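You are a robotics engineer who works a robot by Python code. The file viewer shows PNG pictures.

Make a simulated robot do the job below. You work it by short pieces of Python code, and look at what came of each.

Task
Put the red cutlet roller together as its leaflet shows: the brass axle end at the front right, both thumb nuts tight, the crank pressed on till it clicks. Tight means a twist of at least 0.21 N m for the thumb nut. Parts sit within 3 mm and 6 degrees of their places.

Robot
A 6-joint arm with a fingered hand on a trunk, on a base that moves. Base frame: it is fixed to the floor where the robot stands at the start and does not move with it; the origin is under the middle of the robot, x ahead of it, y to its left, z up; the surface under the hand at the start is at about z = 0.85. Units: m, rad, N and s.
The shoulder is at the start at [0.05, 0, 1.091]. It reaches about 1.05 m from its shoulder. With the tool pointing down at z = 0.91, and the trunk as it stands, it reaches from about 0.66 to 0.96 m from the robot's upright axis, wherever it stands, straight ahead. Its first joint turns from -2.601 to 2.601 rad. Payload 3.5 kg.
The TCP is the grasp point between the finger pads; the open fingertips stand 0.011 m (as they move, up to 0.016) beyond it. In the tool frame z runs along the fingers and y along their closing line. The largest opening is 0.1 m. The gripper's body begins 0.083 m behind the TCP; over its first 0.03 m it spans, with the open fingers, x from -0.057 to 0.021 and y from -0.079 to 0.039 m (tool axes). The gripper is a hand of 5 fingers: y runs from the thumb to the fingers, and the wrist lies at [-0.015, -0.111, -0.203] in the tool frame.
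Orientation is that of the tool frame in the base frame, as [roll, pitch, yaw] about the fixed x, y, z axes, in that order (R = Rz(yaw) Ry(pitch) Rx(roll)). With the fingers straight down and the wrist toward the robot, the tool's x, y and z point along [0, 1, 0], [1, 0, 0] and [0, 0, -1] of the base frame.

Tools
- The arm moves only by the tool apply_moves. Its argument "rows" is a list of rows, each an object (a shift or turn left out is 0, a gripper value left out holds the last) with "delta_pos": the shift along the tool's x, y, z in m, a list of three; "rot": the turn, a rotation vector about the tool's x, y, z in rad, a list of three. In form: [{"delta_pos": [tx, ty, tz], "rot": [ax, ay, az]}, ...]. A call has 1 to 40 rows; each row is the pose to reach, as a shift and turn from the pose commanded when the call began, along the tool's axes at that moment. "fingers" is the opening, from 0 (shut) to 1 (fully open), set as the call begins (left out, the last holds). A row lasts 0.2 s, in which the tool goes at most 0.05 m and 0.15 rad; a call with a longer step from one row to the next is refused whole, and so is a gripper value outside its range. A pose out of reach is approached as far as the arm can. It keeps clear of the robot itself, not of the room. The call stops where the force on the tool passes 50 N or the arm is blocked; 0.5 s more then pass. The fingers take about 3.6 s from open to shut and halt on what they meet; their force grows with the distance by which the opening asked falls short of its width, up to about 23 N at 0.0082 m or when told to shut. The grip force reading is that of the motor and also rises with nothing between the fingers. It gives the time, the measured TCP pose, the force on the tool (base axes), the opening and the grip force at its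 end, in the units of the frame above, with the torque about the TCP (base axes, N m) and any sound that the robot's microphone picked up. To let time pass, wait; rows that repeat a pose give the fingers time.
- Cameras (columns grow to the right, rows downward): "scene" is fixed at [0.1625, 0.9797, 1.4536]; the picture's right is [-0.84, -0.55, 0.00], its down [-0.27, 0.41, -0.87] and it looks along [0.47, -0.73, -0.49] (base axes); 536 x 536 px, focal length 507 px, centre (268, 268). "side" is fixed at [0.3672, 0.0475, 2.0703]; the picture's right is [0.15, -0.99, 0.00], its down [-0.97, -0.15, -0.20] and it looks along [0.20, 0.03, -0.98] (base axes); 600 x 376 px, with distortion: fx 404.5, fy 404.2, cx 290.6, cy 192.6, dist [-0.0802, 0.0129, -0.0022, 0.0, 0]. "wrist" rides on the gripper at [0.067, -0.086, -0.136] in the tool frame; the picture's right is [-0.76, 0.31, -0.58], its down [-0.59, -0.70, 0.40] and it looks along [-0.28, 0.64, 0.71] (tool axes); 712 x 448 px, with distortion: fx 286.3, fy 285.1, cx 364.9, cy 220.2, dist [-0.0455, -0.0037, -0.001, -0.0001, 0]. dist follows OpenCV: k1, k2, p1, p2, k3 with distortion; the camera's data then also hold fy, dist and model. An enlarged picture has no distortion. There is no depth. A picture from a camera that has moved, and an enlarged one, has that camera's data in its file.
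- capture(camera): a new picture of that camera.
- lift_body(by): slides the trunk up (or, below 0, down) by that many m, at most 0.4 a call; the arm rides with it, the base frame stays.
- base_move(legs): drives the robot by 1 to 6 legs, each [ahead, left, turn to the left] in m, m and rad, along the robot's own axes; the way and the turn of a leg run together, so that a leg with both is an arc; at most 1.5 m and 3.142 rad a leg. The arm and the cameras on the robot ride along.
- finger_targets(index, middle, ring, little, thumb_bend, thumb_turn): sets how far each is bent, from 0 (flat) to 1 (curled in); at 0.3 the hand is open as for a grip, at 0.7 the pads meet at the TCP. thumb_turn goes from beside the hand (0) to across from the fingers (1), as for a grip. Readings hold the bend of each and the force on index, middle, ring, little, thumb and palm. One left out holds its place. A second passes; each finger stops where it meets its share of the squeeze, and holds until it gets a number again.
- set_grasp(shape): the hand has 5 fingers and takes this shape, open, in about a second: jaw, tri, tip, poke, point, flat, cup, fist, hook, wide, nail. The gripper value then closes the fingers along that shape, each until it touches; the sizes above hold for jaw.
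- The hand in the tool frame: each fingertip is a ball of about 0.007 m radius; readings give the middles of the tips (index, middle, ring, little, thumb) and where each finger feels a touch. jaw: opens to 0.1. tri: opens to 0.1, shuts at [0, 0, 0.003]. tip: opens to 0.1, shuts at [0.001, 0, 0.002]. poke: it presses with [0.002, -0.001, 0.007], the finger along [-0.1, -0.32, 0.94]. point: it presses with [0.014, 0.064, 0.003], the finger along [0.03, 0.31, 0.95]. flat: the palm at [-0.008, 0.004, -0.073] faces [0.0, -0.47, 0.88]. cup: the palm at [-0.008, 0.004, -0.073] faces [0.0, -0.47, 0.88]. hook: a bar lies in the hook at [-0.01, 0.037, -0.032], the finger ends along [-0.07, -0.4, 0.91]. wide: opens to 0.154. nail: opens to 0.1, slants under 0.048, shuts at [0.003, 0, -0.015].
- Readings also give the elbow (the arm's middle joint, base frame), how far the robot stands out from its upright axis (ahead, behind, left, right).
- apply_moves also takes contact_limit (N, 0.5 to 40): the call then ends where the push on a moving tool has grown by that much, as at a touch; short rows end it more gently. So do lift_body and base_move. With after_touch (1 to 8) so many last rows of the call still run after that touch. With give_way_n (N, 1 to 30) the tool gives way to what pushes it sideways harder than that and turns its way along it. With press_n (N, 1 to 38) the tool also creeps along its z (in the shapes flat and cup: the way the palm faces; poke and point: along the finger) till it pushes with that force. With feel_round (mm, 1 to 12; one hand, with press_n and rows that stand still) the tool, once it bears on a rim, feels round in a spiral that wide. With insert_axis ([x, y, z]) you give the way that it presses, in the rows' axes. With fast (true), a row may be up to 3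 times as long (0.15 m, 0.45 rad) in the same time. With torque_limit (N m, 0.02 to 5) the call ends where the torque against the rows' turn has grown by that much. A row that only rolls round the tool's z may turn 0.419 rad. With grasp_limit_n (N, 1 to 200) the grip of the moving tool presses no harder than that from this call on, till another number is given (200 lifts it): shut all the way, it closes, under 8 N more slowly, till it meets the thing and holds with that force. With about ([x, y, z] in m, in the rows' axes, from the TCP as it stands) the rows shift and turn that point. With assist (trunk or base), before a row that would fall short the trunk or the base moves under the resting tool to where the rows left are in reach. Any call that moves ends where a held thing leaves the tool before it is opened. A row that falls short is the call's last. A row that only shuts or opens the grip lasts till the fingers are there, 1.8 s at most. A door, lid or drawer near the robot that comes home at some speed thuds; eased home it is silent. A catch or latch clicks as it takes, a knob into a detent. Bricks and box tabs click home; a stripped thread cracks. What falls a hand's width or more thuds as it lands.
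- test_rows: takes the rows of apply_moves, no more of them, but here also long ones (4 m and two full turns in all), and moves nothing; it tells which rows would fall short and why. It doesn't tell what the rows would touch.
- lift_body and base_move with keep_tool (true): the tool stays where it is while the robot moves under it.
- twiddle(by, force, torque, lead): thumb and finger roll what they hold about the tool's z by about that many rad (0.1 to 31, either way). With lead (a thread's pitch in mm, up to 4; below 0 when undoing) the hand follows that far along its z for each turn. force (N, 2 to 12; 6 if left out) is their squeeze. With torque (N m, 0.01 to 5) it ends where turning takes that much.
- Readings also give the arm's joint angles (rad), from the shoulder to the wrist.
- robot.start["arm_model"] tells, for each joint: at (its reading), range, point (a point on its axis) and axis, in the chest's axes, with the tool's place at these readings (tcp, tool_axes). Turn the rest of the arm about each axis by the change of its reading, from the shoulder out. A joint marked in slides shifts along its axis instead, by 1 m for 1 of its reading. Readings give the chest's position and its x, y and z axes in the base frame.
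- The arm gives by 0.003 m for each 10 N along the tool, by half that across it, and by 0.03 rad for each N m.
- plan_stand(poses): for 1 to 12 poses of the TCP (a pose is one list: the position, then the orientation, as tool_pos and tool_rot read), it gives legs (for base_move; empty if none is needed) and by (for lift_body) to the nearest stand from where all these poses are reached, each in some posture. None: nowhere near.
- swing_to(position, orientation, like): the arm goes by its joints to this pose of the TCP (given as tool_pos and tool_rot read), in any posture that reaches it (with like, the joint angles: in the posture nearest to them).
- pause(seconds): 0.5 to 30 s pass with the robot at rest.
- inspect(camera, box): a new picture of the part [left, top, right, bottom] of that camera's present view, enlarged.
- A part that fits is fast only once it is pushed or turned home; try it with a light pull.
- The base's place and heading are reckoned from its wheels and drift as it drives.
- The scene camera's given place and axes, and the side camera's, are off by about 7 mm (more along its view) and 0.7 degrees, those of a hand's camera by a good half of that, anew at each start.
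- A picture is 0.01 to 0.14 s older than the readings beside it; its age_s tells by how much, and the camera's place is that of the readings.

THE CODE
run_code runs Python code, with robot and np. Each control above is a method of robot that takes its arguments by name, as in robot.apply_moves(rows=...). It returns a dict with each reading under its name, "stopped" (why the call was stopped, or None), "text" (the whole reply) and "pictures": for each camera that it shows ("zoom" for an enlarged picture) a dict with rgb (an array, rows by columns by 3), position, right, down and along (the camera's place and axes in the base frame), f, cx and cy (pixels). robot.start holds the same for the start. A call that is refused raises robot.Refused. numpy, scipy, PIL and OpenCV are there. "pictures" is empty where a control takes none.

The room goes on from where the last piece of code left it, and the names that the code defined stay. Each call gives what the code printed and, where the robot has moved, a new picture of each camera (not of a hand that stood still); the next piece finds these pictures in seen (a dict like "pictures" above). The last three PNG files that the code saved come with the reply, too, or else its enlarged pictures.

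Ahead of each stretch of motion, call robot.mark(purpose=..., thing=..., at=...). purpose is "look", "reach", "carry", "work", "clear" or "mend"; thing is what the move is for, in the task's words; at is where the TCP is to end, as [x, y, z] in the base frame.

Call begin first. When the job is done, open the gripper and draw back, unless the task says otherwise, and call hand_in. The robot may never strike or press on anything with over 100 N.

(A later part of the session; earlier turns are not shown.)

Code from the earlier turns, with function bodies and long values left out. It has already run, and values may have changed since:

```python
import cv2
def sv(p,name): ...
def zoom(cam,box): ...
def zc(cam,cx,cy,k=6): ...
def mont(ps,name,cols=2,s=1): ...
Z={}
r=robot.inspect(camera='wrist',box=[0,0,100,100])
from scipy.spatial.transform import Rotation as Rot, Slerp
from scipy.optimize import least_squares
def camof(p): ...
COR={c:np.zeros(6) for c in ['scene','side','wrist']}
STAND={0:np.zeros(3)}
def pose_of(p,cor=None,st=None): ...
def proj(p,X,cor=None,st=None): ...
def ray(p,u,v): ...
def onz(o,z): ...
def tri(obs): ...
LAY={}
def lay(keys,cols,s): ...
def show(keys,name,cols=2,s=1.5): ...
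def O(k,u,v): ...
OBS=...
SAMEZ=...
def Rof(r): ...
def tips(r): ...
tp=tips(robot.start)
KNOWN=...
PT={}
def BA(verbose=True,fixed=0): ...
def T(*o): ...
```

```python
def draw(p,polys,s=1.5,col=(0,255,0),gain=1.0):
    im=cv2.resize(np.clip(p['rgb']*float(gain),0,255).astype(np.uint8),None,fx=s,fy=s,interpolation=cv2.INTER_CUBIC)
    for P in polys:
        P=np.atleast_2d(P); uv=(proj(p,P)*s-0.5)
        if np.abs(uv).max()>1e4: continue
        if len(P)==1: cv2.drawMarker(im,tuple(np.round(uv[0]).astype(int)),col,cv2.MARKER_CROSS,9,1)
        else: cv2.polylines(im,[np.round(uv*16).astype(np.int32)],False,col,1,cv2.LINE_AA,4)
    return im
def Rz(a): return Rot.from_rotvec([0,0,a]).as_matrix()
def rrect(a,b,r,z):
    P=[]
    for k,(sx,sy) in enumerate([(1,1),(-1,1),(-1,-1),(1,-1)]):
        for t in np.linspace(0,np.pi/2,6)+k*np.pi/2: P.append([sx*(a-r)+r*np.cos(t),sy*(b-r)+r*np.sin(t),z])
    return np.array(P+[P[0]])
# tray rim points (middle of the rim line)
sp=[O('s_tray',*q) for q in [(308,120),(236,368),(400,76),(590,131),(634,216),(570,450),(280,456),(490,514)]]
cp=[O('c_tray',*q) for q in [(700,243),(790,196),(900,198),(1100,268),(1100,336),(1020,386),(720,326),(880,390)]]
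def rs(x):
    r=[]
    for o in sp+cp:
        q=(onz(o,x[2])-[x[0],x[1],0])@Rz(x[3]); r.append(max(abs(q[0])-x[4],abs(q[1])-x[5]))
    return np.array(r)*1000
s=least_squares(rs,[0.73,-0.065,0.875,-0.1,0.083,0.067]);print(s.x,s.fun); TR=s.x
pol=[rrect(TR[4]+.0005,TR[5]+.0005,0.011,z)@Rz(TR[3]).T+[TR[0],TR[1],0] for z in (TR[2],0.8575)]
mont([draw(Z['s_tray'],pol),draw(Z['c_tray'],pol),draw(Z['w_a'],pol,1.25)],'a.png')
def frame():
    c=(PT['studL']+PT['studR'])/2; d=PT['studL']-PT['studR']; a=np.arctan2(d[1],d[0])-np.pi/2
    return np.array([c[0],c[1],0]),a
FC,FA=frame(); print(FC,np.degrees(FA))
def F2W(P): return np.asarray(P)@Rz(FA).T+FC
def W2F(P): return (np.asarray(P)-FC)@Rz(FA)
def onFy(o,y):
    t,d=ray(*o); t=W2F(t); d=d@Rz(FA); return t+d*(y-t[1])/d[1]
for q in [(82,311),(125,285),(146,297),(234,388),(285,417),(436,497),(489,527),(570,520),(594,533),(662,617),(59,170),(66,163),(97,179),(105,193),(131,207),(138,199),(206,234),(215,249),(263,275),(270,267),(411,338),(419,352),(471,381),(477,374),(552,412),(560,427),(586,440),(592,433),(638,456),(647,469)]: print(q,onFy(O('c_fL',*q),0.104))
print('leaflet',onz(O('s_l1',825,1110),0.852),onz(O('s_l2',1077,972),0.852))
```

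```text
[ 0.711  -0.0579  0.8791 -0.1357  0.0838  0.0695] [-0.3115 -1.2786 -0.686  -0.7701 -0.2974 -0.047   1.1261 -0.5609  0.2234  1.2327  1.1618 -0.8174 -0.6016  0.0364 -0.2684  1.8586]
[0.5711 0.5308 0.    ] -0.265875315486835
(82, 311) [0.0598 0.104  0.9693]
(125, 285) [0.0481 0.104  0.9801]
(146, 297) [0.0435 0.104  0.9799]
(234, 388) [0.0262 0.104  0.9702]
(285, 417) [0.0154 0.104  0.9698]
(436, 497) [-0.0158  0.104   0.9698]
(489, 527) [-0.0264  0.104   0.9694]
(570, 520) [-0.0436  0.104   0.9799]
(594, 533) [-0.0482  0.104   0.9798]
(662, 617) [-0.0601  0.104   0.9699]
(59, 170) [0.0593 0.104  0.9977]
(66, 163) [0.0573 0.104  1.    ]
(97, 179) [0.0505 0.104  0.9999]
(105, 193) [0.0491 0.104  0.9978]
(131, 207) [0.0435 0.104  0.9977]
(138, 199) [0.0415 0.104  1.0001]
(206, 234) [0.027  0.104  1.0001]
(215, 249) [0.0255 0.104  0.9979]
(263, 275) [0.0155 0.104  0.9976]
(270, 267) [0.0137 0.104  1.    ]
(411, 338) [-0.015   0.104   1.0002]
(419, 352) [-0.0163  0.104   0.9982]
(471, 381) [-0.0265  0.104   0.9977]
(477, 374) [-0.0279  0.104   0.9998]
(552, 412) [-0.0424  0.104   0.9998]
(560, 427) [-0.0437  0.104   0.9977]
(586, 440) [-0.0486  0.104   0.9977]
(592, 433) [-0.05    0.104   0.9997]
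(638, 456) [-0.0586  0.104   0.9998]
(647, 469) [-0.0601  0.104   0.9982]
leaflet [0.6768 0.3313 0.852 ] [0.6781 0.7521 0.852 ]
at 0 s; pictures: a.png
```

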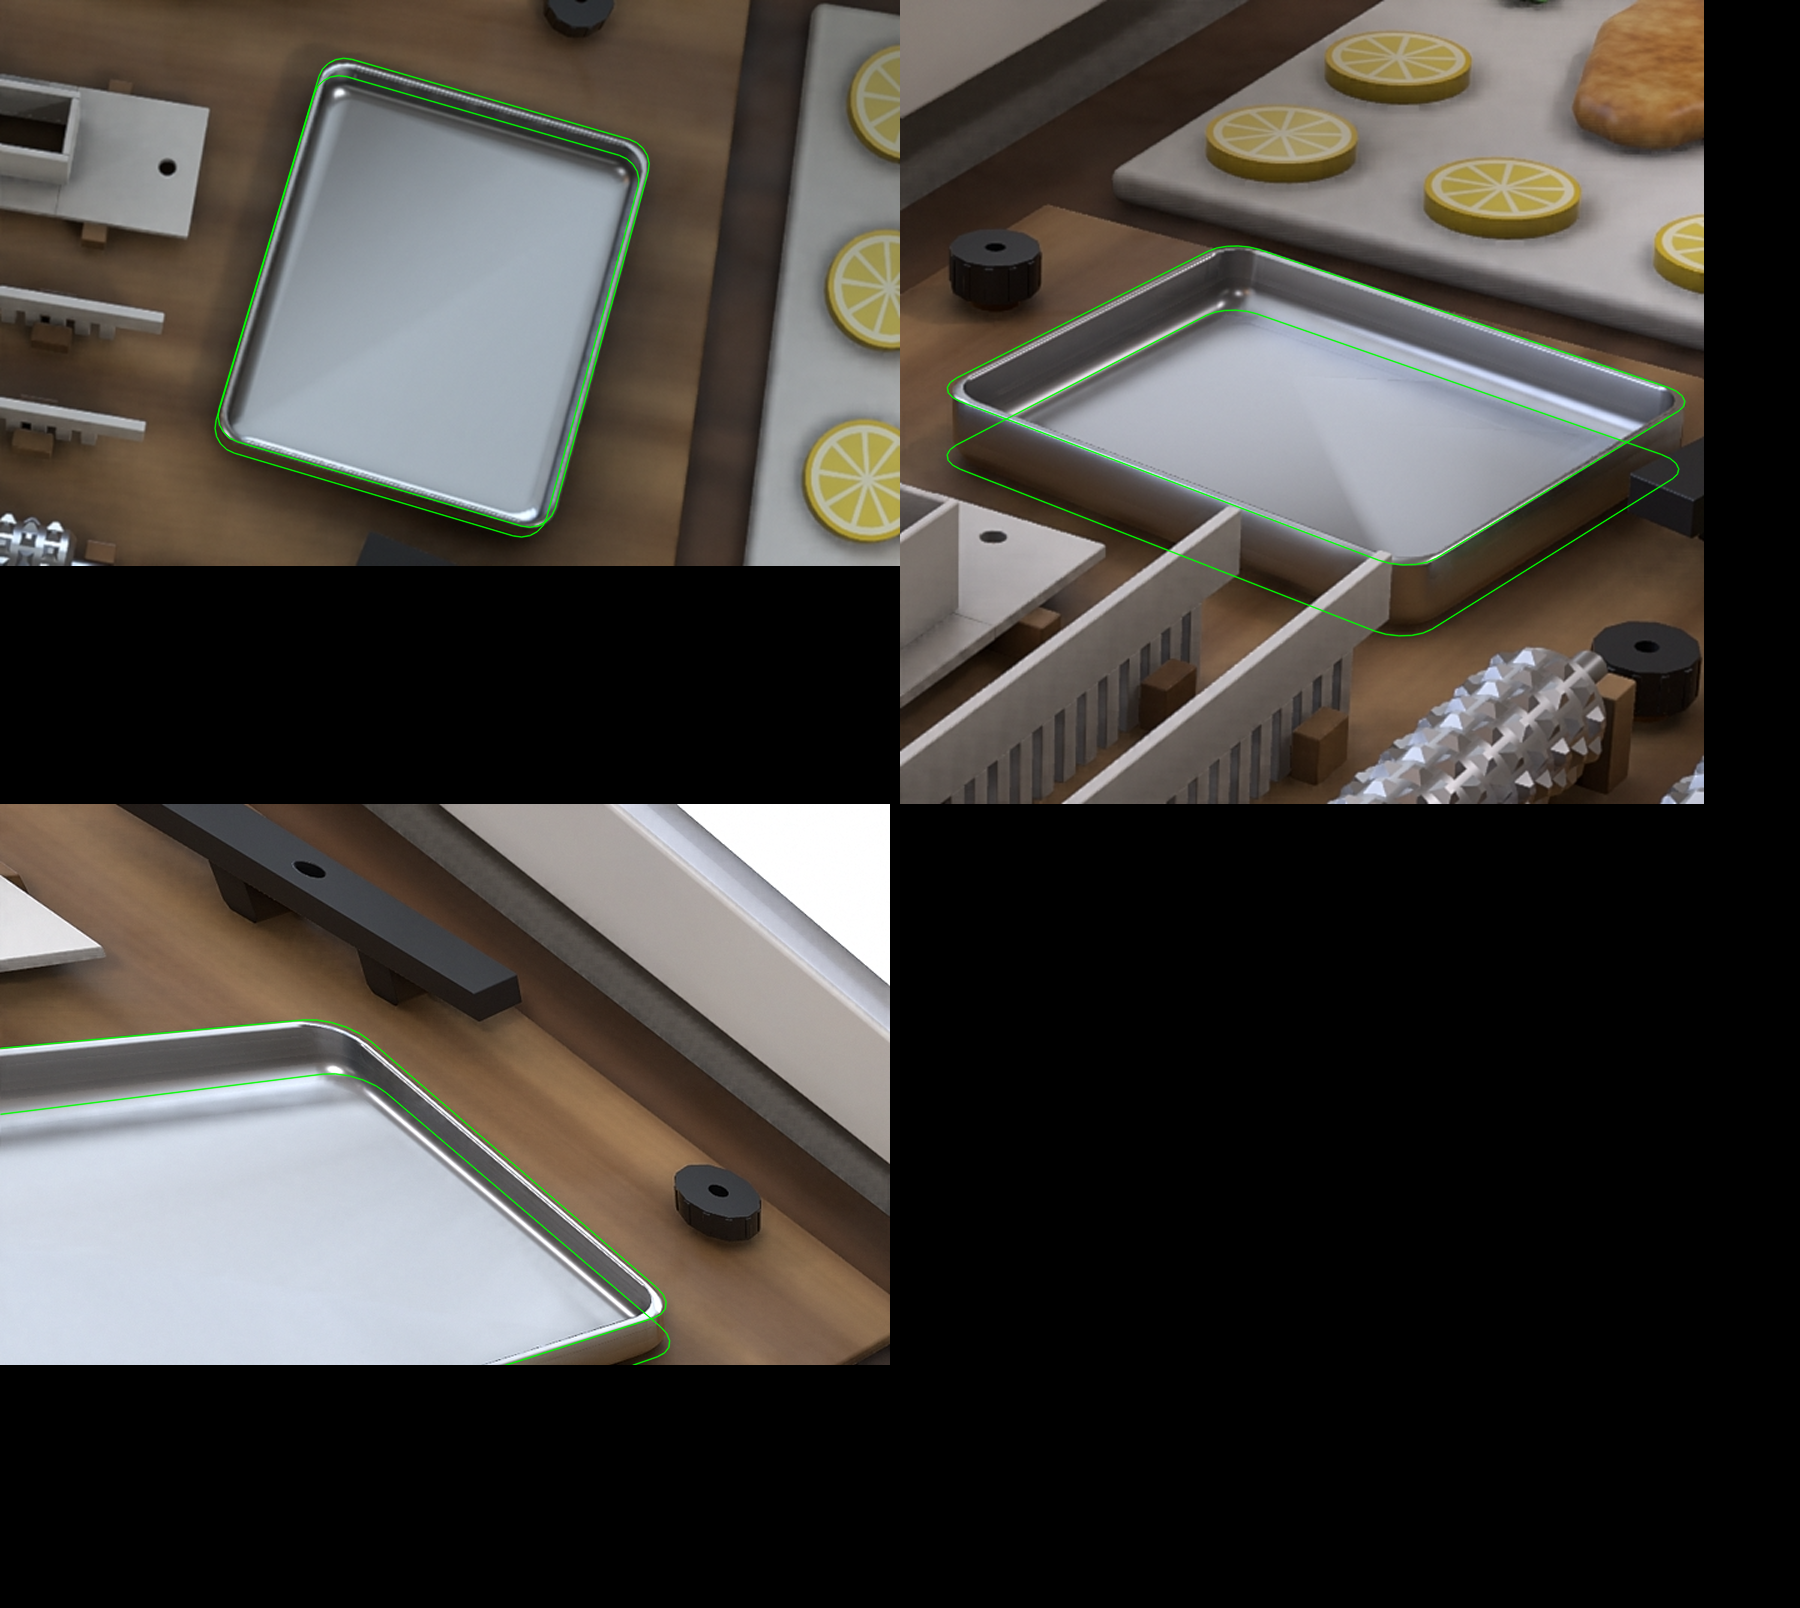

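```python
AM=robot.start['arm_model']
Q0=np.array(AM['at']);RG=np.array(AM['range'])
def fk(q):
    R=np.eye(3);t=np.zeros(3)
    for i in range(7):
        ax=np.array(AM['axis'][i]);p=np.array(AM['point'][i]);d=q[i]-Q0[i]
        if i==2: continue
        if AM['slides'][i]: Ri=np.eye(3);ti=ax*d
        else: Ri=Rot.from_rotvec(ax*d).as_matrix();ti=p-Ri@p
        t=R@ti+t;R=R@Ri
    return R@AM['tcp']+t,R@np.array(AM['tool_axes']).T
def ik(p,R,chest,q0=None):
    q0=Q0 if q0 is None else q0
    def f(q):
        pp,RR=fk(q); return np.r_[pp+chest-p,0.3*Rot.from_matrix(RR@R.T).as_rotvec(),q[2]]
    return least_squares(f,q0).x
RD=np.array([[0,1,0],[1,0,0],[0,0,-1.]])
def Rt(yaw,tilt=0):  # degrees; tilt>0: fingers lean forward (wrist back)
    return Rz(np.radians(yaw))@RD@Rot.from_rotvec([-np.radians(tilt),0,0]).as_matrix()
poses=dict(tray=([0.72,0.01,0.874],Rt(-97.6,8)),trayup=([0.502,0.531,1.1],Rt(0,8)),trayP=([0.502,0.531,0.88],Rt(0,8)),
 rollB=([0.574,0.153,0.885],Rt(0)),rollF=([0.509,0.153,0.885],Rt(0,-10)),rollFup=([0.509,0.153,0.95],Rt(0,-10)),rollP=([0.592,0.531,0.975],Rt(0)),
 comb=([0.678,0.153,0.89],Rt(0)),combP=([0.617,0.531,1.06],Rt(0)),
 capF=([0.843,0.046,0.885],Rt(10)),capN=([0.583,-0.096,0.885],Rt(-12)),capL=([0.571,0.626,1.06],Rt(90)),capR=([0.571,0.436,1.0],Rt(90)),capR2=([0.571,0.436,1.0],Rt(-90)),
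 nutF=([0.846,-0.101,0.87],Rt(-15)),nutN=([0.57,0.02,0.87],Rt(0)),nutL=([0.571,0.626,1.05],Rt(0)),nutL2=([0.571,0.626,1.05],Rt(40)),push=([0.518,-0.1,0.915],Rt(-3)),
 crankP=([0.55,0.38,0.975],np.array([[0,0,1.],[1,0,0],[0,1,0]]).T),crankP2=([0.55,0.38,0.975],np.array([[0,0,-1.],[-1,0,0],[0,1,0]]).T),crankP3=([0.55,0.38,0.975],np.array([[1,0,0],[0,0,-1],[0,1.,0]]).T),
 crankA=([0.806,0.1655,0.87],Rt(-50)),crankB=([0.806,0.1655,0.87],Rt(40)),crankC=([0.806,0.1655,0.87],Rt(130)))
for ch in ([-0.10,0.06,1.0915],[-0.10,0.06,1.19]):
    print(ch)
    for k,(p,R) in poses.items():
        q=ik(np.array(p),R,np.array(ch)); print(k,q,'' if np.all((q>=RG[:,0]-1e-4)&(q<=RG[:,1]+1e-4)) else 'OUT')
print(Rt(0,8))
```

```text
[-0.1, 0.06, 1.0915]
tray [-0.1145  1.5302  0.      0.2983 -0.7651 -1.7148  1.7768] 
trayup [-0.8349  1.877   0.      0.1646 -0.5708 -1.3283  0.8159] 
trayP [-0.8348  1.529  -0.      0.1353 -0.6527 -1.0421  1.0308] 
rollB [-0.1505  1.5644  0.      0.0378 -0.113  -0.9263  0.1889] 
rollF [-0.159   1.5971  0.      0.0102 -0.0794 -1.1313  0.1761] 
rollFup [-0.159   1.7285  0.      0.0161 -0.0754 -1.2623  0.1651] 
rollP [-0.7102  1.6945 -0.      0.2242 -0.4335 -1.2078  0.7648] 
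comb [-0.1253  1.5736  0.      0.1408 -0.0937 -0.9329  0.1565] 
combP [-0.6876  1.8058 -0.      0.2581 -0.4078 -1.3004  0.6955] 
capF [ 0.0617  1.5668  0.      0.3067  0.1754 -0.941  -0.2936] 
capN [ 0.2771  1.5645 -0.      0.0608  0.0516 -0.9197 -0.0849] 
capL [-0.621   1.7875  0.      0.3196  0.5196 -1.3989 -0.9378] 
capR [-0.3944  1.732   0.      0.217   0.5925 -1.4697 -1.1581] 
capR2 [-0.6776  1.7139 -0.      0.3047 -0.5667 -2.079   2.0601] OUT
nutF [ 0.1855  1.548   0.      0.3177 -0.058  -0.9037  0.0973] 
nutN [ 0.1087  1.5348 -0.      0.0313  0.0842 -0.8928 -0.1394] 
nutL [-0.8249  1.7835  0.      0.2869 -0.472  -1.3373  0.8304] 
nutL2 [-0.7252  1.7898 -0.      0.2653 -0.0183 -1.1433  0.0292] 
push [ 0.3566  1.6254  0.      0.0065  0.2148 -1.0118 -0.3604] 
crankP [-0.2347  1.3147  0.      0.0387  1.8695 -0.7292 -0.3913] 
crankP2 [-0.1627  1.4313  0.      0.2471 -1.6439 -4.2344 -0.1583] OUT
crankP3 [-0.1971  1.5624  0.      0.1157  0.9171 -1.4081  1.6832] 
crankA [-0.2299  1.548   0.      0.3132 -0.5958 -1.2761  1.201 ] 
crankB [-0.0283  1.5476  0.      0.3001  0.4434 -1.0576 -0.7928] 
crankC [-0.0315  1.5516 -0.      0.4589  0.5311 -1.9347 -2.1427] OUT
[-0.1, 0.06, 1.19]
tray [-0.1145  1.4051 -0.      0.3086 -0.7565 -1.6242  1.8635] 
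trayup [-0.8349  1.7254 -0.      0.1421 -0.5972 -1.2017  0.9035] 
trayP [-0.8347  1.3715 -0.      0.1473 -0.7196 -0.92    1.1508] 
rollB [-0.1505  1.3766 -0.      0.0478 -0.1341 -0.7399  0.2201] 
rollF [-0.1591  1.3979  0.      0.0175 -0.0895 -0.9328  0.1957] 
rollFup [-0.1591  1.5288  0.      0.0105 -0.0823 -1.0632  0.1823] 
rollP [-0.7102  1.5541  0.      0.219  -0.4611 -1.0812  0.8313] 
comb [-0.1254  1.4162  0.      0.1483 -0.1075 -0.7763  0.1775] 
combP [-0.6875  1.6727  0.      0.2417 -0.4264 -1.1786  0.7525] 
capF [ 0.0617  1.4423 -0.      0.3133  0.1943 -0.8187 -0.3232] 
capN [ 0.277   1.3846  0.      0.0704  0.0608 -0.7401 -0.0984] 
capL [-0.621   1.6646  0.      0.3044  0.5338 -1.2925 -1.0012] 
capR [-0.3944  1.5902 -0.      0.2082  0.6054 -1.3525 -1.239 ] 
capR2 [-0.6776  1.5881  0.      0.2968 -0.5345 -1.9717  2.1334] 
nutF [ 0.1855  1.4255  0.      0.3261 -0.0648 -0.7815  0.1075] 
nutN [ 0.1086  1.3459 -0.      0.0442  0.1012 -0.7047 -0.1637] 
nutL [-0.8248  1.6551  0.      0.2724 -0.4898 -1.2234  0.8923] 
nutL2 [-0.7252  1.6577 -0.      0.2504 -0.0196 -1.0113  0.032 ] 
push [ 0.3565  1.4237 -0.      0.0112  0.2507 -0.8155 -0.4189] 
crankP [-0.2347  1.1412  0.      0.072   2.0388 -0.7944 -0.6246] 
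crankP2 [-0.1628  1.3004 -0.      0.2673 -1.7103 -4.2483 -0.3043] OUT
crankP3 [-0.1971  1.3988 -0.      0.1247  0.9453 -1.3102  1.549 ] 
crankA [-0.2299  1.4249 -0.      0.3216 -0.6211 -1.175   1.2758] 
crankB [-0.0284  1.4224 -0.      0.3087  0.4791 -0.9455 -0.8588] 
crankC [-0.0315  1.4473 -0.      0.466   0.5139 -1.8443 -2.1974] OUT
[[ 0.      0.9903  0.1392]
 [ 1.      0.      0.    ]
 [ 0.      0.1392 -0.9903]]
at 0 s; pictures: none, as the robot has not moved
```

```python
LAST=dict(robot.start); CUR=[0]
def upd(r,v=True):
    LAST.update(r)
    if v:
        print('t',r.get('time_s'),'stop',r['stopped'],'pos',r['tool_pos'],'rot',r['tool_rot'],'F',r['force'],'T',r['wrist_torque'],'open',r['opening'],'gf',r['grasp_force'],r['finger forces'])
        known=set(robot.start)
        for k in r:
            if k not in known: print('   +',k,':',r[k])
    return r
def cur(): return np.array(LAST['tool_pos']),Rof(LAST)
def mkrows(wps,sm=0.6,w=0.62,hold=0):
    p0,R0=cur(); dt=0.02; P=[p0];Q=[Rot.from_matrix(R0).as_quat()]; pa,Ra=p0,R0
    for wp in wps:
        p,R=np.array(wp[0],float),wp[1]; v=wp[2] if len(wp)>2 else 0.2
        if R is None: R=Ra
        rv=Rot.from_matrix(Ra.T@R).as_rotvec()
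        n=max(1,int(np.ceil(max(np.linalg.norm(p-pa)/v,np.linalg.norm(rv)/w)/dt)))
        for s in np.arange(1,n+1)/n:
            P.append(pa+(p-pa)*s); q=(Rot.from_matrix(Ra)*Rot.from_rotvec(rv*s)).as_quat(); Q.append(q if q@Q[-1]>0 else -q)
        pa,Ra=p,R
    X=np.c_[P,Q]; k=max(1,int(sm/dt)); ker=np.hanning(k+2)[1:-1]; ker/=ker.sum()
    X=np.r_[[X[0]]*(k-1)+list(X)+[X[-1]]*(k-1)]
    X=np.stack([np.convolve(X[:,i],ker,'valid') for i in range(7)],1)
    n=max(1,int(np.ceil((len(X)-1)/10))); idx=np.round(np.arange(1,n+1)/n*(len(X)-1)).astype(int)
    rows=[dict(delta_pos=(R0.T@(X[i,:3]-p0)).tolist(),rot=(Rot.from_matrix(R0).inv()*Rot.from_quat(X[i,3:])).as_rotvec().tolist()) for i in idx]
    return rows+[rows[-1]]*hold
def go(wps,sm=0.6,w=0.62,hold=0,**kw):
    return upd(robot.apply_moves(rows=mkrows(wps,sm,w,hold),**kw))
def test(wps,sm=0.6,w=0.62):
    rows=mkrows(wps,sm,w); print(len(rows),robot.test_rows(rows=rows)['text'])
def grip(f,n=1,**kw): return upd(robot.apply_moves(rows=[{'delta_pos':[0,0,0]}]*n,fingers=f,**kw))
def mark(pu,th,at): robot.mark(purpose=pu,thing=th,at=[float(x) for x in at])
def zoom(cam,box):
    p=robot.inspect(camera=cam,box=[float(b) for b in box])['pictures']['zoom']; p['stand']=CUR[0]; p['tool']=cur(); return p
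def W2O(X):
    s=STAND[CUR[0]]; return (np.asarray(X,float)-[s[0],s[1],0])@Rz(s[2])
def O2W(X):
    s=STAND[CUR[0]]; return np.asarray(X,float)@Rz(s[2]).T+[s[0],s[1],0]
def cap(cam):
    p=robot.capture(camera=cam)['pictures'][cam]; p['stand']=CUR[0]; p['tool']=cur(); return p
def zat(cam,X,k=6):
    p=cap(cam) if cam=='wrist' else robot.start['pictures'][cam]
    u,v=proj(p,X); return zc(cam,u,v,k)
ta=np.radians(-7.6); TC=np.array([0.711,-0.058,0])
gp=TC+Rz(ta)@[0.004,0.068,0]
mark('reach','tray',[gp[0],gp[1],0.872])
r=upd(robot.base_move(legs=[[-0.102,0.058,0]])); print(r['text'])
STAND[1]=np.zeros(3); CUR[0]=1
wp=[([gp[0],gp[1],0.98],Rt(-97.6,8)),([gp[0],gp[1],0.925],None,0.1)]
test(wp)
```

```text
t 1.6 stop None pos [0.5091, -0.3896, 1.1321] rot [3.14, 0.001, 1.569] F [-0.7, 1.1, 0.2] T [0.0, 0.03, 0.01] open 0.1 gf 0.1 [0.1, 0.1, 0.0, 0.1, 0.1, 0.0]
time_s: 1.6
tool_pos: [0.5091, -0.3896, 1.1321]
tool_rot: [3.14, 0.001, 1.569]
force: [-0.7, 1.1, 0.2]
wrist_torque: [0.0, 0.03, 0.01]
opening: 0.1
grasp_force: 0.1
shape: jaw
bend: [0.3, 0.3, 0.3, 0.3, 0.3, 0.98]
finger forces: [0.1, 0.1, 0.0, 0.1, 0.1, 0.0]
fingertips: [[0.0064, 0.0549, 0.0008], [-0.0105, 0.0572, 0.0048], [-0.0278, 0.057, -0.0004], [-0.0431, 0.053, -0.0217], [-0.0005, -0.0575, 0.0032]]
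joint angles: [0.796, 1.93, 0.0, 0.213, 0.449, -1.457, -0.738]
elbow: [0.3346, -0.3363, 1.3007]
trunk travel left (down, up): [-0.586, 0.124]
robot x, y, heading: [-0.1033, 0.059, -0.002]
stands out: [0.685, 0.332, 0.317, 0.517]
chest position: [-0.1052, 0.0586, 1.0908]
chest axes: [[1.0, -0.0012, 0.0011], [0.0012, 1.0, 0.0002], [-0.0011, -0.0002, 1.0]]
20 every row is in reach
fingertips at the last pose, as now bent (base frame): [[0.724, -0.046, 0.933], [0.707, -0.046, 0.93], [0.69, -0.044, 0.933], [0.676, -0.035, 0.954], [0.733, 0.065, 0.915]]
at 2 s; pictures: scene, wrist, side
```

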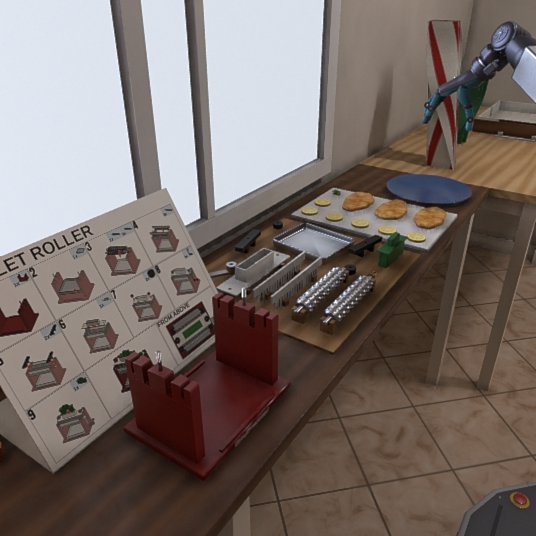

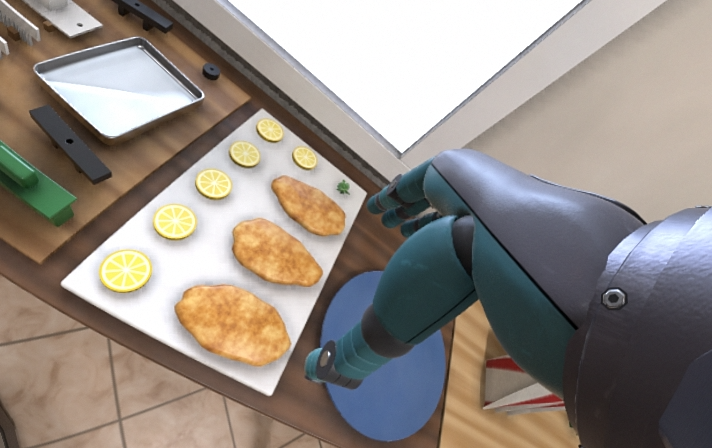

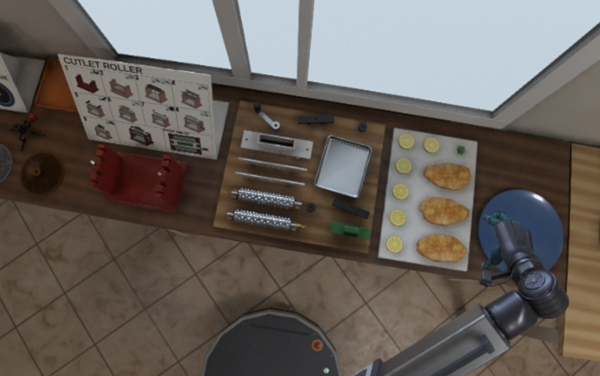

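```python
PATCH=[]
def patches(items,name='a.png',cols=5,half=60,s=2.5):
    # items: (label,cam,X)
    PATCH.clear(); ims=[]; pw=cap('wrist')
    for lab,cam,X in items:
        p0=pw if cam=='wrist' else robot.start['pictures'][cam]
        t,R=pose_of(p0); q=(X-t)@R
        u,v=proj(p0,X); H,W=p0['rgb'].shape[:2]
        if q[2]<=0 or np.hypot(*q[:2])/q[2]>1.8 or not(4<u<W-4 and 4<v<H-4): continue
        p=zc(cam,u,v,7); uv=proj(p,X)
        M=np.array([[s,0,(half-uv[0]+0.5)*s-0.5],[0,s,(half-uv[1]+0.5)*s-0.5]]); n=int(2*half*s)
        im=cv2.warpAffine(p['rgb'],M,(n,n),flags=cv2.INTER_CUBIC)
        im=(255*(im/255.)**0.75).astype(np.uint8)
        cv2.drawMarker(im,(n//2,n//2),(255,0,255),cv2.MARKER_CROSS,7,1); cv2.putText(im,f'{len(PATCH)} {lab} {cam}',(3,14),0,0.5,(255,0,255),1)
        PATCH.append((lab,p,uv,s,n,cols,X)); ims.append(im)
    mont(ims,name,cols); print([(i,p[0]) for i,p in enumerate(PATCH)])
def PO(i,u,v):
    lab,p,uv,s,n,cols,X=PATCH[i]
    return (p,uv[0]+(u-(i%cols)*n-n/2)/s,uv[1]+(v-(i//cols)*n-n/2)/s)
def addobs(d):
    for i,(u,v) in d.items(): OBS.setdefault(PATCH[i][0],[]).append(PO(i,u,v))
LM=['chL','chR','capF','capN','nutN','nutF','hub','studR','studL','l1','l2','l3','l4','l5','l6']
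patches([(n,'wrist',PT[n]) for n in LM])
```

```text
[(0, 'chR'), (1, 'capN'), (2, 'nutF'), (3, 'l1'), (4, 'l2'), (5, 'l3'), (6, 'l4'), (7, 'l5'), (8, 'l6')]
at 2 s; pictures: a.png
```

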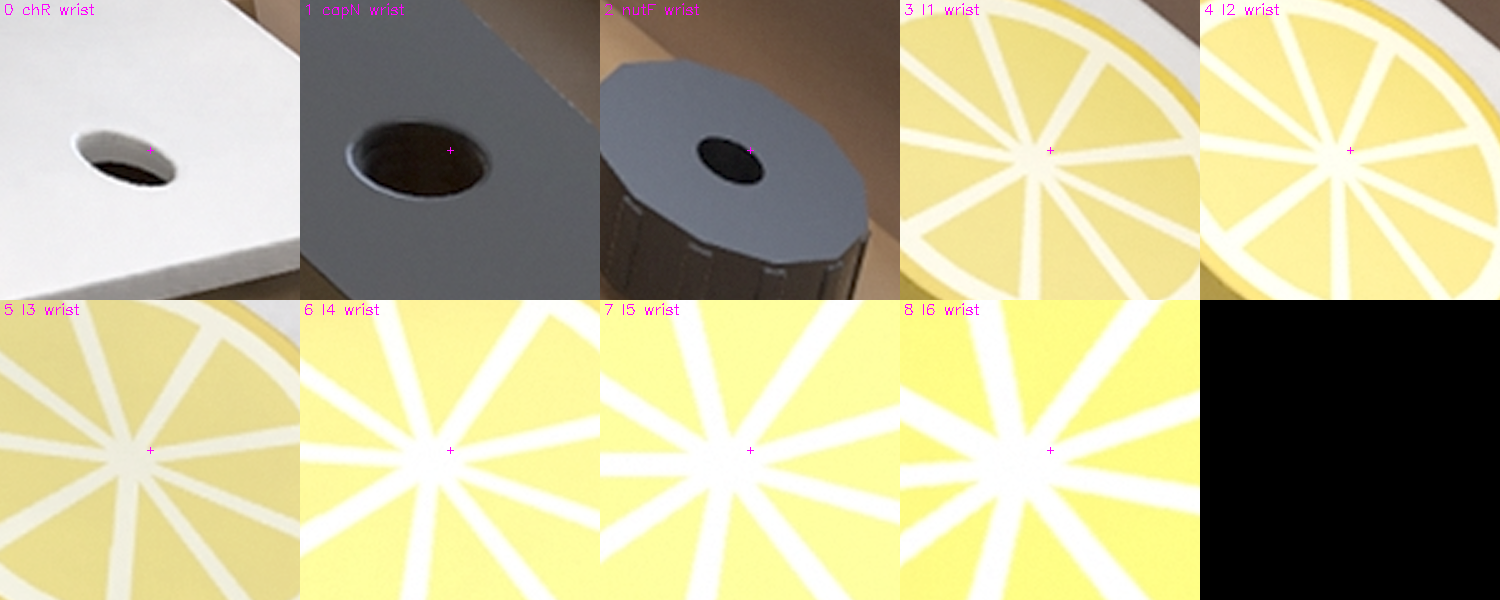

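```python
addobs({0:(126,158.5),1:(420,159),2:(730.5,160),3:(1033.5,160),4:(1336,159.5),5:(129,461.5),6:(428.5,462),7:(722.5,465),8:(1017,468)})
t0=PT['chR'].copy(); BA(False,1); print(STAND,PT['chR']-t0)
gp=gp+(PT['chR']-t0)*[1,1,0]
wp=[([gp[0],gp[1],0.98],Rt(-97.6,8)),([gp[0],gp[1],0.915],None,0.1)]
r=go(wp,fingers=0.25); print(r['fingertips'],tips(r))
patches([(n,'wrist',PT[n]) for n in LM])
Z['h1']=zat('scene',cur()[0]+[0,0,0.0],6);Z['h2']=zat('side',cur()[0],6);Z['h3']=zat('wrist',cur()[0],4)
for k in ['h1','h2','h3']: Z[k+'d']=dict(Z[k],rgb=draw(Z[k],list(tips(LAST)),1))
show(['h1d','h2d','h3d'],'b.png',2,1.25)
```

```text
{0: array([-0.0023,  0.0005, -0.0002]), 1: array([0., 0., 0.])} [-0.002  -0.     -0.0001]
t 5.8 stop None pos [0.7249, 0.0091, 0.9146] rot [3.0, 0.001, -0.134] F [-0.2, -0.3, 0.5] T [-0.03, -0.01, 0.05] open 0.0247 gf 0.1 [0.0, 0.0, 0.1, 0.1, 0.0, 0.1]
   + joints allow a turn about the tool's z of : [0.175, -2.967]
[[0.0058, 0.02, 0.0038], [-0.0107, 0.0201, 0.0042], [-0.0269, 0.0211, 0.0011], [-0.0429, 0.0215, -0.011], [-0.001, -0.0196, 0.0028]] [[ 0.7279 -0.0118  0.9137]
 [ 0.7116 -0.0098  0.9133]
 [ 0.6954 -0.0082  0.9165]
 [ 0.6798 -0.0047  0.9286]
 [ 0.7264  0.0281  0.9091]]
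[(0, 'chR'), (1, 'capF'), (2, 'capN'), (3, 'nutN'), (4, 'nutF'), (5, 'l1'), (6, 'l2'), (7, 'l3'), (8, 'l4'), (9, 'l5'), (10, 'l6')]
at 6 s; pictures: scene, wrist, side, a.png, b.png
```

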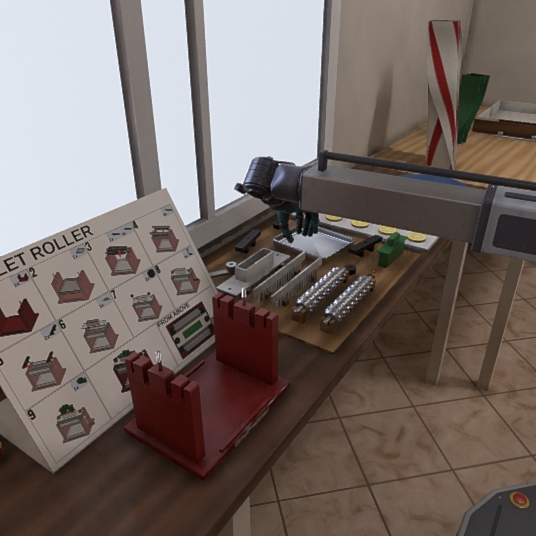

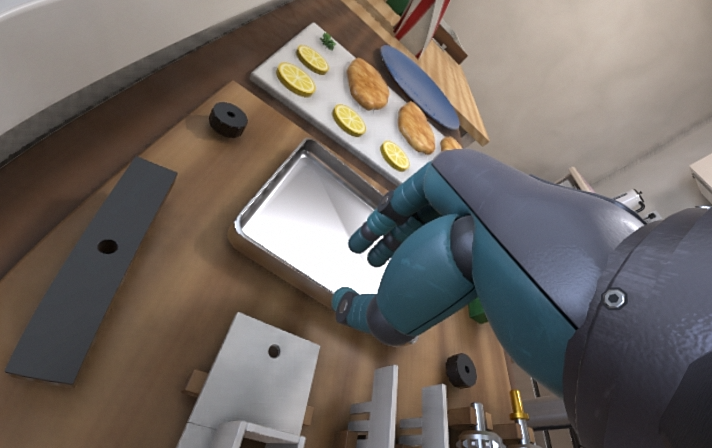

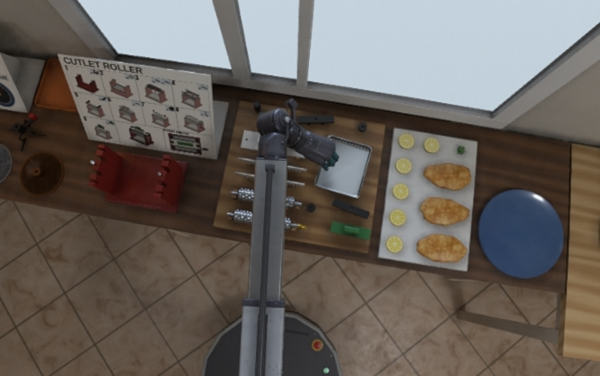

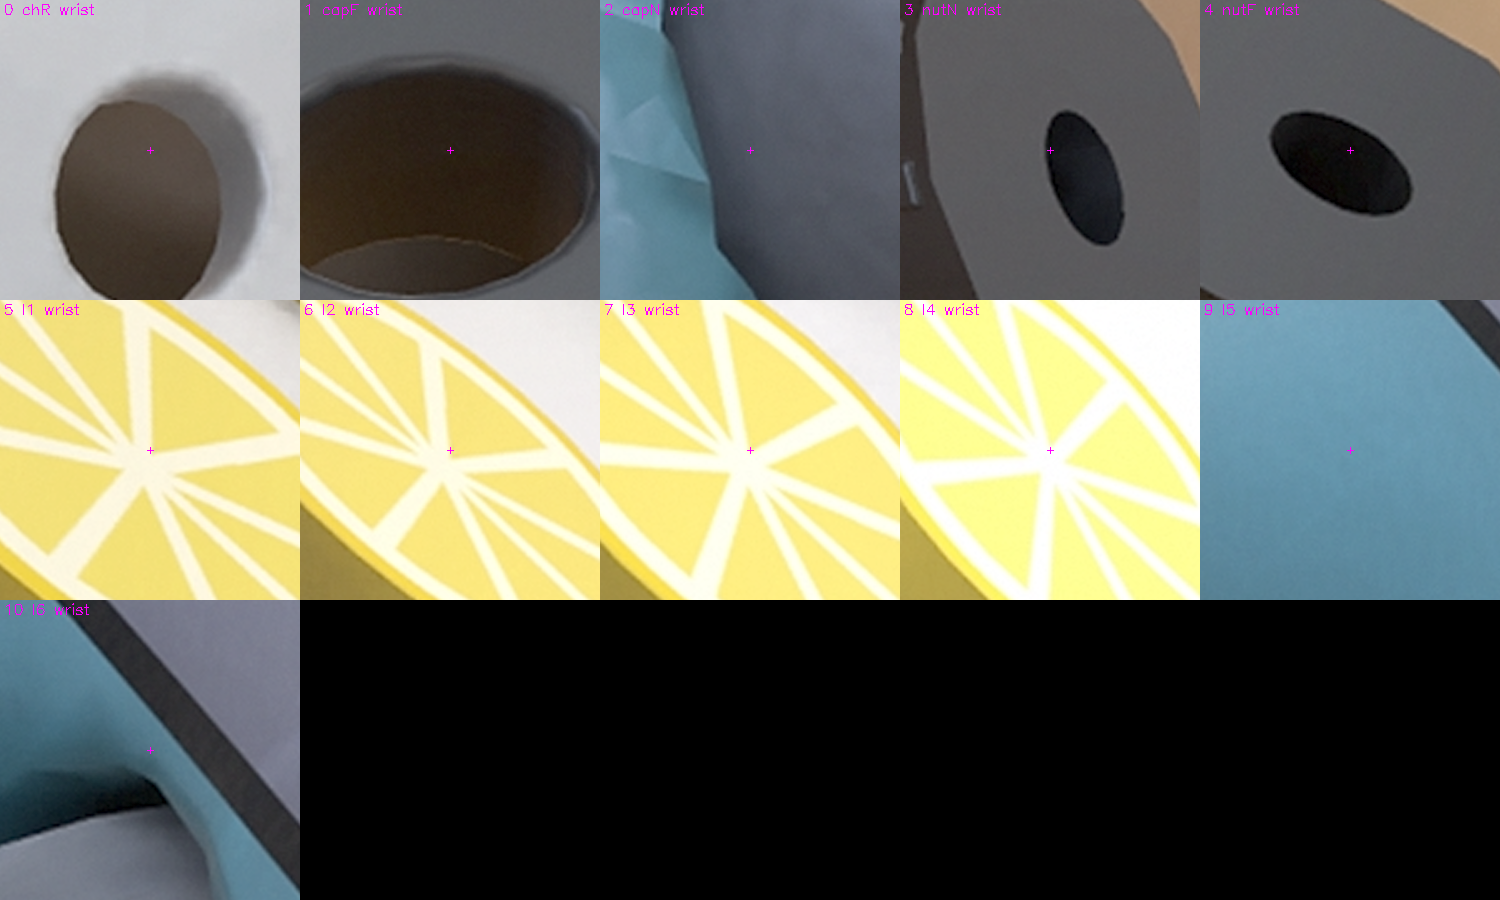

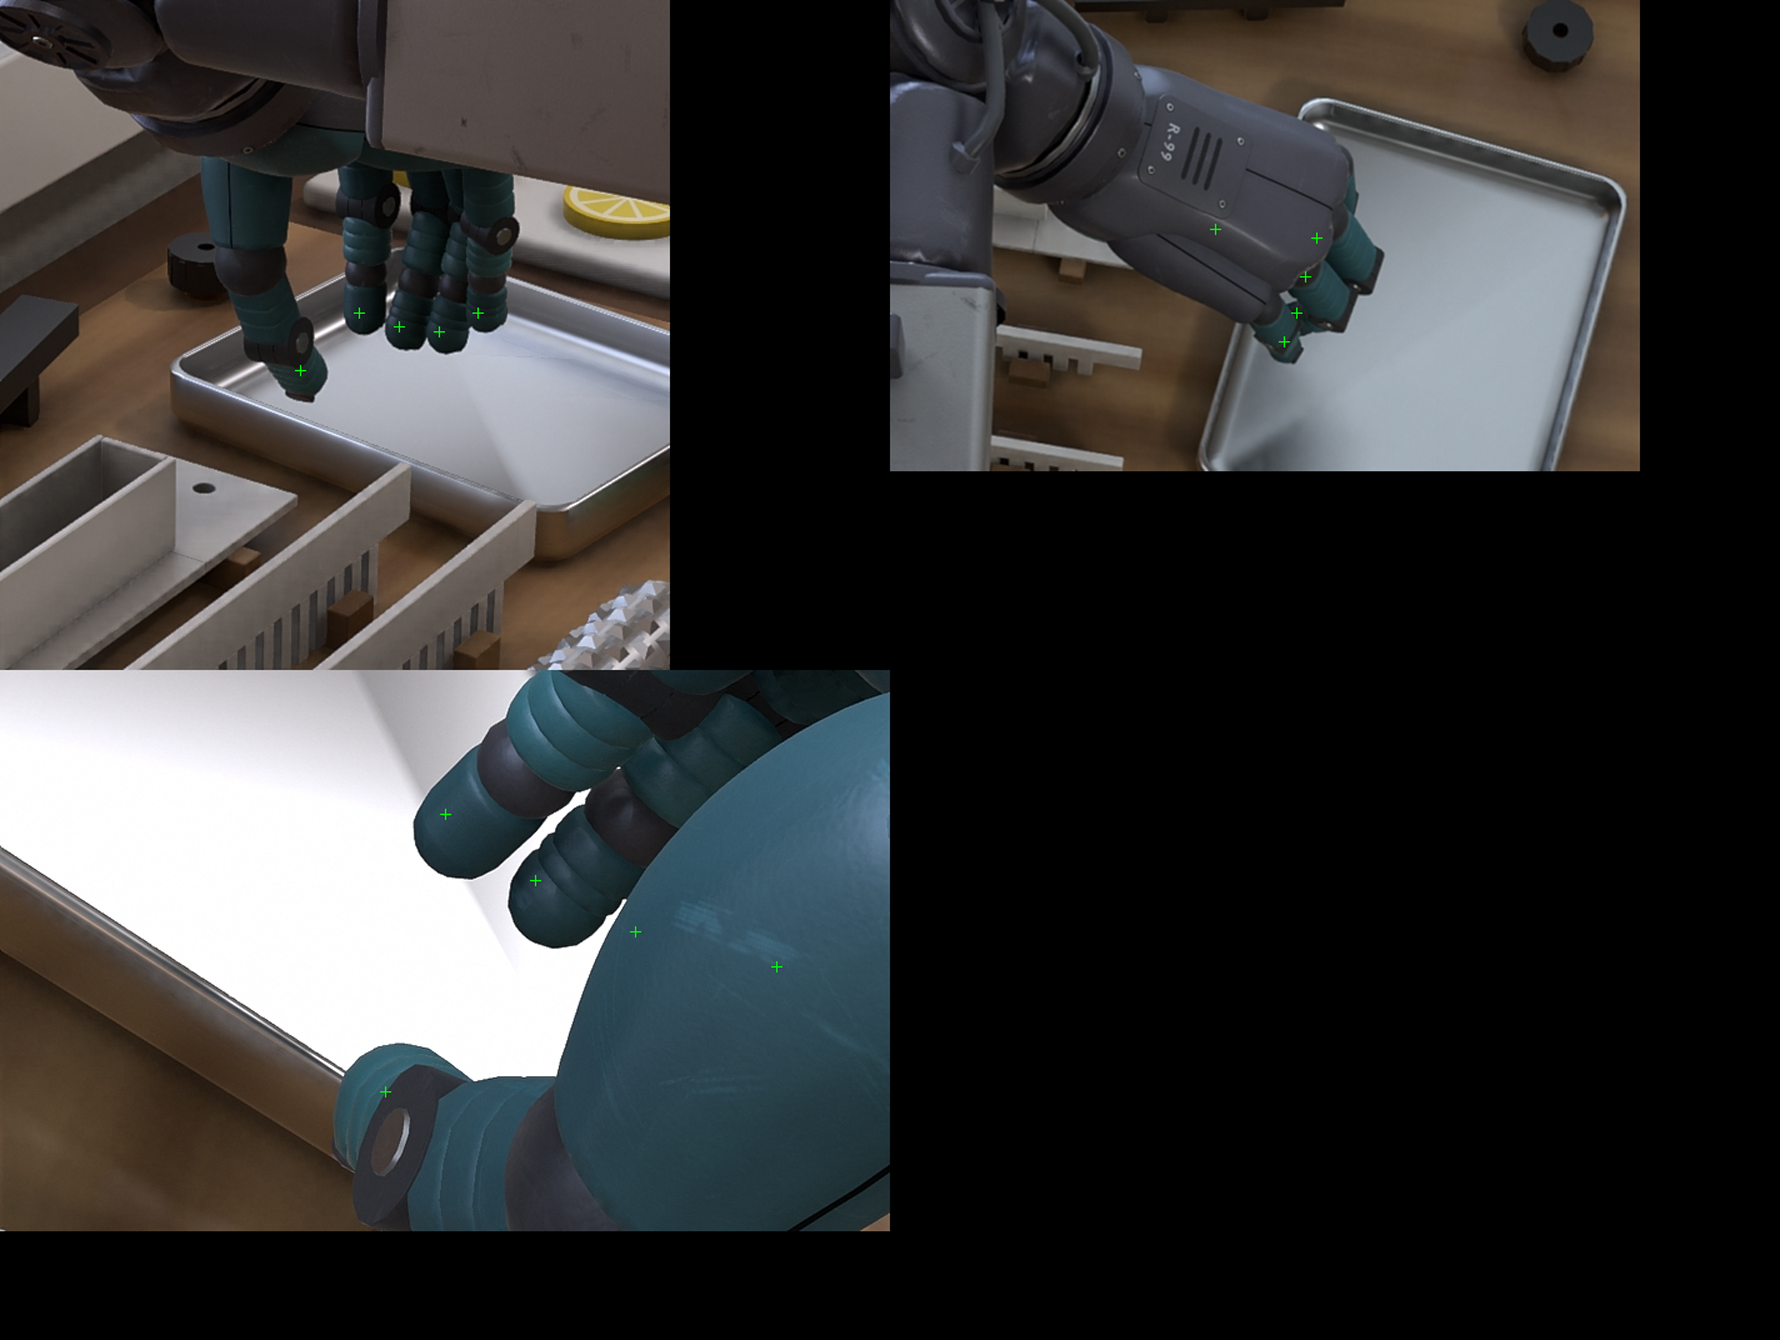

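```python
addobs({0:(160,186),1:(434,176),3:(1084.5,178),4:(1341,163.5),5:(142,466),6:(440.5,465.5),7:(746,465),8:(1050,463)})
tp=tips(LAST)
for i,(u,v) in enumerate([(365,314),(406,329),(447,333),(487,313),(306,374)]): KNOWN.append((tp[i],1,O('h1d',u,v),0.001))
for i,(u,v) in enumerate([(464,829),(556,900)]): KNOWN.append((tp[i],1,O('h3d',u,v),0.0007))
BA(True,1)
s=least_squares(rs,TR);print(s.x); TR=s.x
pol=[rrect(0.083,0.069,0.010,z)@Rz(TR[3]).T+[TR[0],TR[1],0] for z in (TR[2],TR[2]-0.022)]
Z['h3']=zc('wrist',310,220,2.2)
mont([draw(Z['s_tray'],pol),draw(Z['h3'],pol,1.25)],'a.png')
```

```text
known scene [-1.0056  1.356 ]
  known scene [ 1.0861 -0.3106]
  known side [1.64   1.4898]
  known side [3.8093 0.8019]
  known wrist [0.8762 0.9934]
  known wrist [0.3223 0.2333]
  known wrist [1.9927 0.2363]
  known scene [0.1069 0.172 ]
  known scene [-0.2762  0.0659]
  known scene [-0.333   0.1678]
  known scene [-0.7387  0.6087]
  known scene [ 0.3797 -0.5465]
  known wrist [-1.0765 -1.1677]
  known wrist [-1.5691 -1.8676]
{'scene': array([-0.0059,  0.0052, -0.0037,  0.0051, -0.004 ,  0.0014]), 'side': array([-0.0023,  0.0007,  0.0099, -0.0013, -0.002 , -0.0037]), 'wrist': array([ 0.0019,  0.0018, -0.0079,  0.0005,  0.0017,  0.0074])} {0: array([-0.0025, -0.0003,  0.0004]), 1: array([0., 0., 0.])}
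chL [0.7495 0.2488 0.8745] [0.0007 0.0007 0.0005]
chR [0.7462 0.0589 0.8745] [0.0005 0.0005 0.0005]
capF [0.8423 0.0471 0.8896] [0.0005 0.0005 0.0005]
capN [ 0.5824 -0.0942  0.8895] [0.0004 0.0005 0.0005]
nutN [0.5696 0.0222 0.8767] [0.0005 0.0005 0.0004]
nutF [ 0.8455 -0.0997  0.8767] [0.0003 0.0004 0.0005]
hub [0.8062 0.1668 0.8809] [0.0007 0.0006 0.0006]
studR [0.5717 0.4377 1.0326] [0.001  0.001  0.0008]
studL [0.5733 0.6281 1.0327] [0.0013 0.0012 0.0008]
l1 [ 0.8235 -0.2411  0.8696] [0.0003 0.0003 0.0004]
l2 [ 0.8226 -0.3208  0.8695] [0.0004 0.0004 0.0004]
l3 [ 0.7424 -0.2405  0.8696] [0.0003 0.0003 0.0004]
l4 [ 0.6615 -0.2394  0.8696] [0.0003 0.0003 0.0004]
l5 [ 0.5806 -0.2386  0.8696] [0.0004 0.0004 0.0004]
l6 [ 0.4996 -0.2379  0.8696] [0.0005 0.0005 0.0004]
thumbdisc [ 0.5524 -0.4398  1.1512] [0.0006 0.0009 0.0007]
indexdisc [ 0.6544 -0.4328  1.1685] [0.0006 0.0005 0.0006]
middisc [ 0.6706 -0.4514  1.172 ] [0.0006 0.0006 0.0007]
wristdisc [ 0.5232 -0.4348  1.3515] [0.0007 0.0008 0.0008]
chFR [0.7741 0.0458 0.8744] [0.0005 0.0005 0.0006]
chNL [0.7216 0.2619 0.8744] [0.0008 0.0007 0.0006]
chFL [0.7772 0.2613 0.8746] [0.0008 0.0007 0.0006]
puNL [ 0.5036 -0.0424  0.9017] [0.0005 0.0006 0.0005]
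puFL [ 0.5344 -0.0442  0.9016] [0.0005 0.0006 0.0005]
puNR [ 0.4977 -0.1557  0.9017] [0.0005 0.0006 0.0005]
chNR [0.7186 0.0466 0.8745] [0.0005 0.0005 0.0006]
[ 0.7103 -0.0562  0.8799 -0.14    0.0838  0.0694]
at 6 s; pictures: a.png
```

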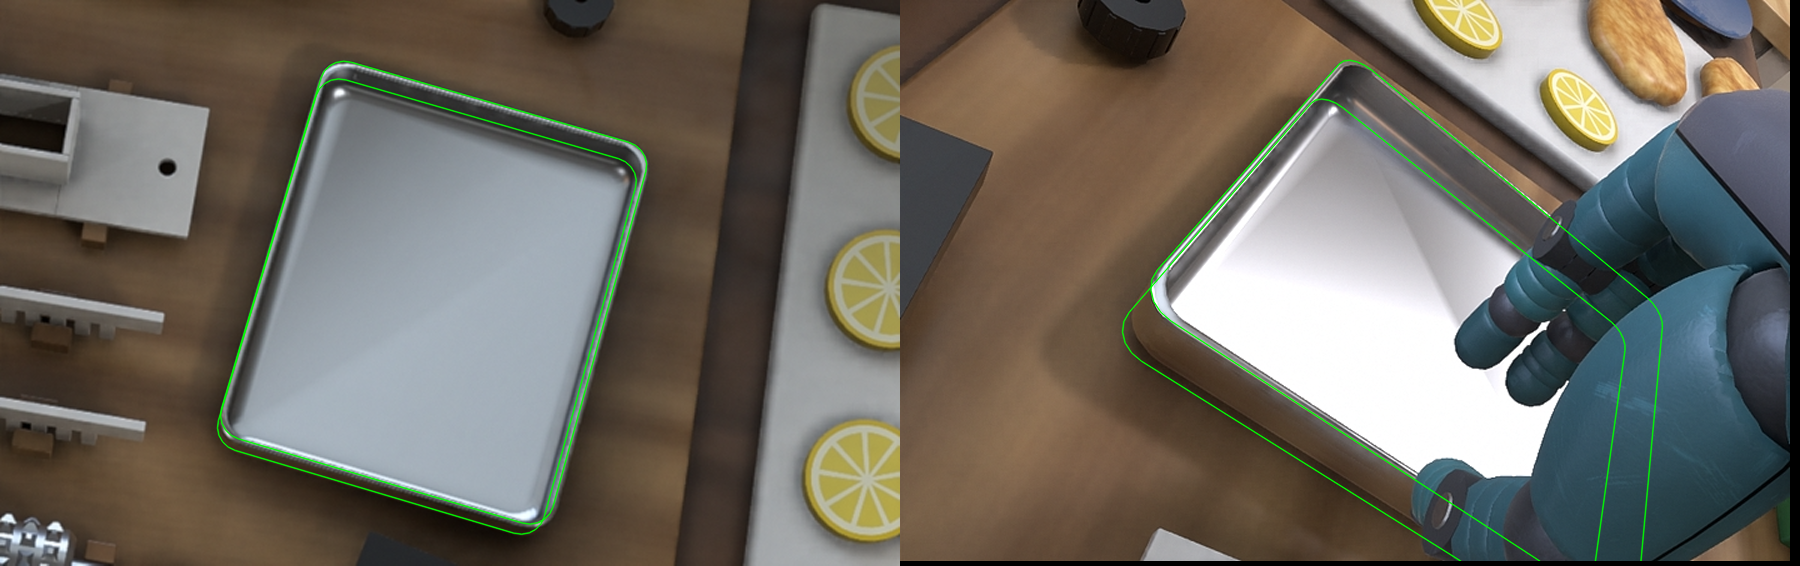

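```python
gp=np.array([TR[0],TR[1],0])+Rz(TR[3])@[0.003,0.0682,0]
r=go([([gp[0],gp[1],0.8732],Rt(-97.9,8),0.06)],sm=0.4,fingers=0.16)
r=grip(0.0); print(r['text'],tips(r))
Z['h1']=zat('scene',cur()[0]+[0,-0.03,0.0],6);Z['h3']=zc('wrist',330,250,2.5)
show(['h1','h3'],'b.png',2,1.25)
```

```text
t 7.3 stop None pos [0.7216, 0.0115, 0.8738] rot [3.0, 0.001, -0.134] F [-0.4, 1.0, -0.1] T [-0.02, 0.01, 0.0] open 0.0152 gf 0.1 [0.0, 0.1, 0.0, 0.1, 0.0, 0.1]
   + joints allow a turn about the tool's z of : [0.175, -3.316]
t 9.2 stop None pos [0.7216, 0.0115, 0.8735] rot [3.0, 0.001, -0.134] F [-0.4, 0.5, -0.1] T [0.03, 0.0, -0.02] open 0.0 gf 23.2 [14.2, 5.9, 1.1, 0.0, 21.2, 0.0]
   + mean force : [0.03, -0.44, 0.14]
   + touch : [[0.0055, 0.0013, 0.0002], [-0.012, -0.0006, 0.0033], [-0.0266, -0.002, -0.0016], None, [-0.0005, -0.0023, 0.0026]]
   + joints allow a turn about the tool's z of : [0.175, -3.316]
time_s: 9.2
tool_pos: [0.7216, 0.0115, 0.8735]
tool_rot: [3.0, 0.001, -0.134]
force: [-0.4, 0.5, -0.1]
mean force: [0.03, -0.44, 0.14]
wrist_torque: [0.03, 0.0, -0.02]
opening: 0.0
grasp_force: 23.2
shape: jaw
bend: [0.7, 0.71, 0.72, 0.73, 0.71, 1.0]
finger forces: [14.2, 5.9, 1.1, 0.0, 21.2, 0.0]
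fingertips: [[0.0053, 0.0063, 0.002], [-0.0123, 0.0042, 0.0049], [-0.0272, 0.0028, -0.0012], [-0.0424, 0.0022, -0.0127], [-0.0005, -0.0062, 0.0034]]
touch: [[0.0055, 0.0013, 0.0002], [-0.012, -0.0006, 0.0033], [-0.0266, -0.002, -0.0016], -, [-0.0005, -0.0023, 0.0026]]
joint angles: [-0.115, 1.531, 0.0, 0.304, -0.766, -1.716, 1.775]
elbow: [0.6259, 0.1367, 1.065]
joints allow a turn about the tool's z of: [0.175, -3.316]
trunk travel left (down, up): [-0.586, 0.124]
robot x, y, heading: [-0.1029, 0.0588, -0.002]
stands out: [0.926, 0.332, 0.317, 0.32]
chest position: [-0.1045, 0.0613, 1.0912]
chest axes: [[1.0, -0.0011, 0.0001], [0.0011, 1.0, -0.0008], [-0.0001, 0.0008, 1.0]] [[0.726  0.0043 0.8724]
 [0.7088 0.0083 0.8693]
 [0.6943 0.0126 0.8751]
 [0.6795 0.0168 0.8864]
 [0.7219 0.0172 0.8693]]
at 9 s; pictures: scene, wrist, side, b.png
```

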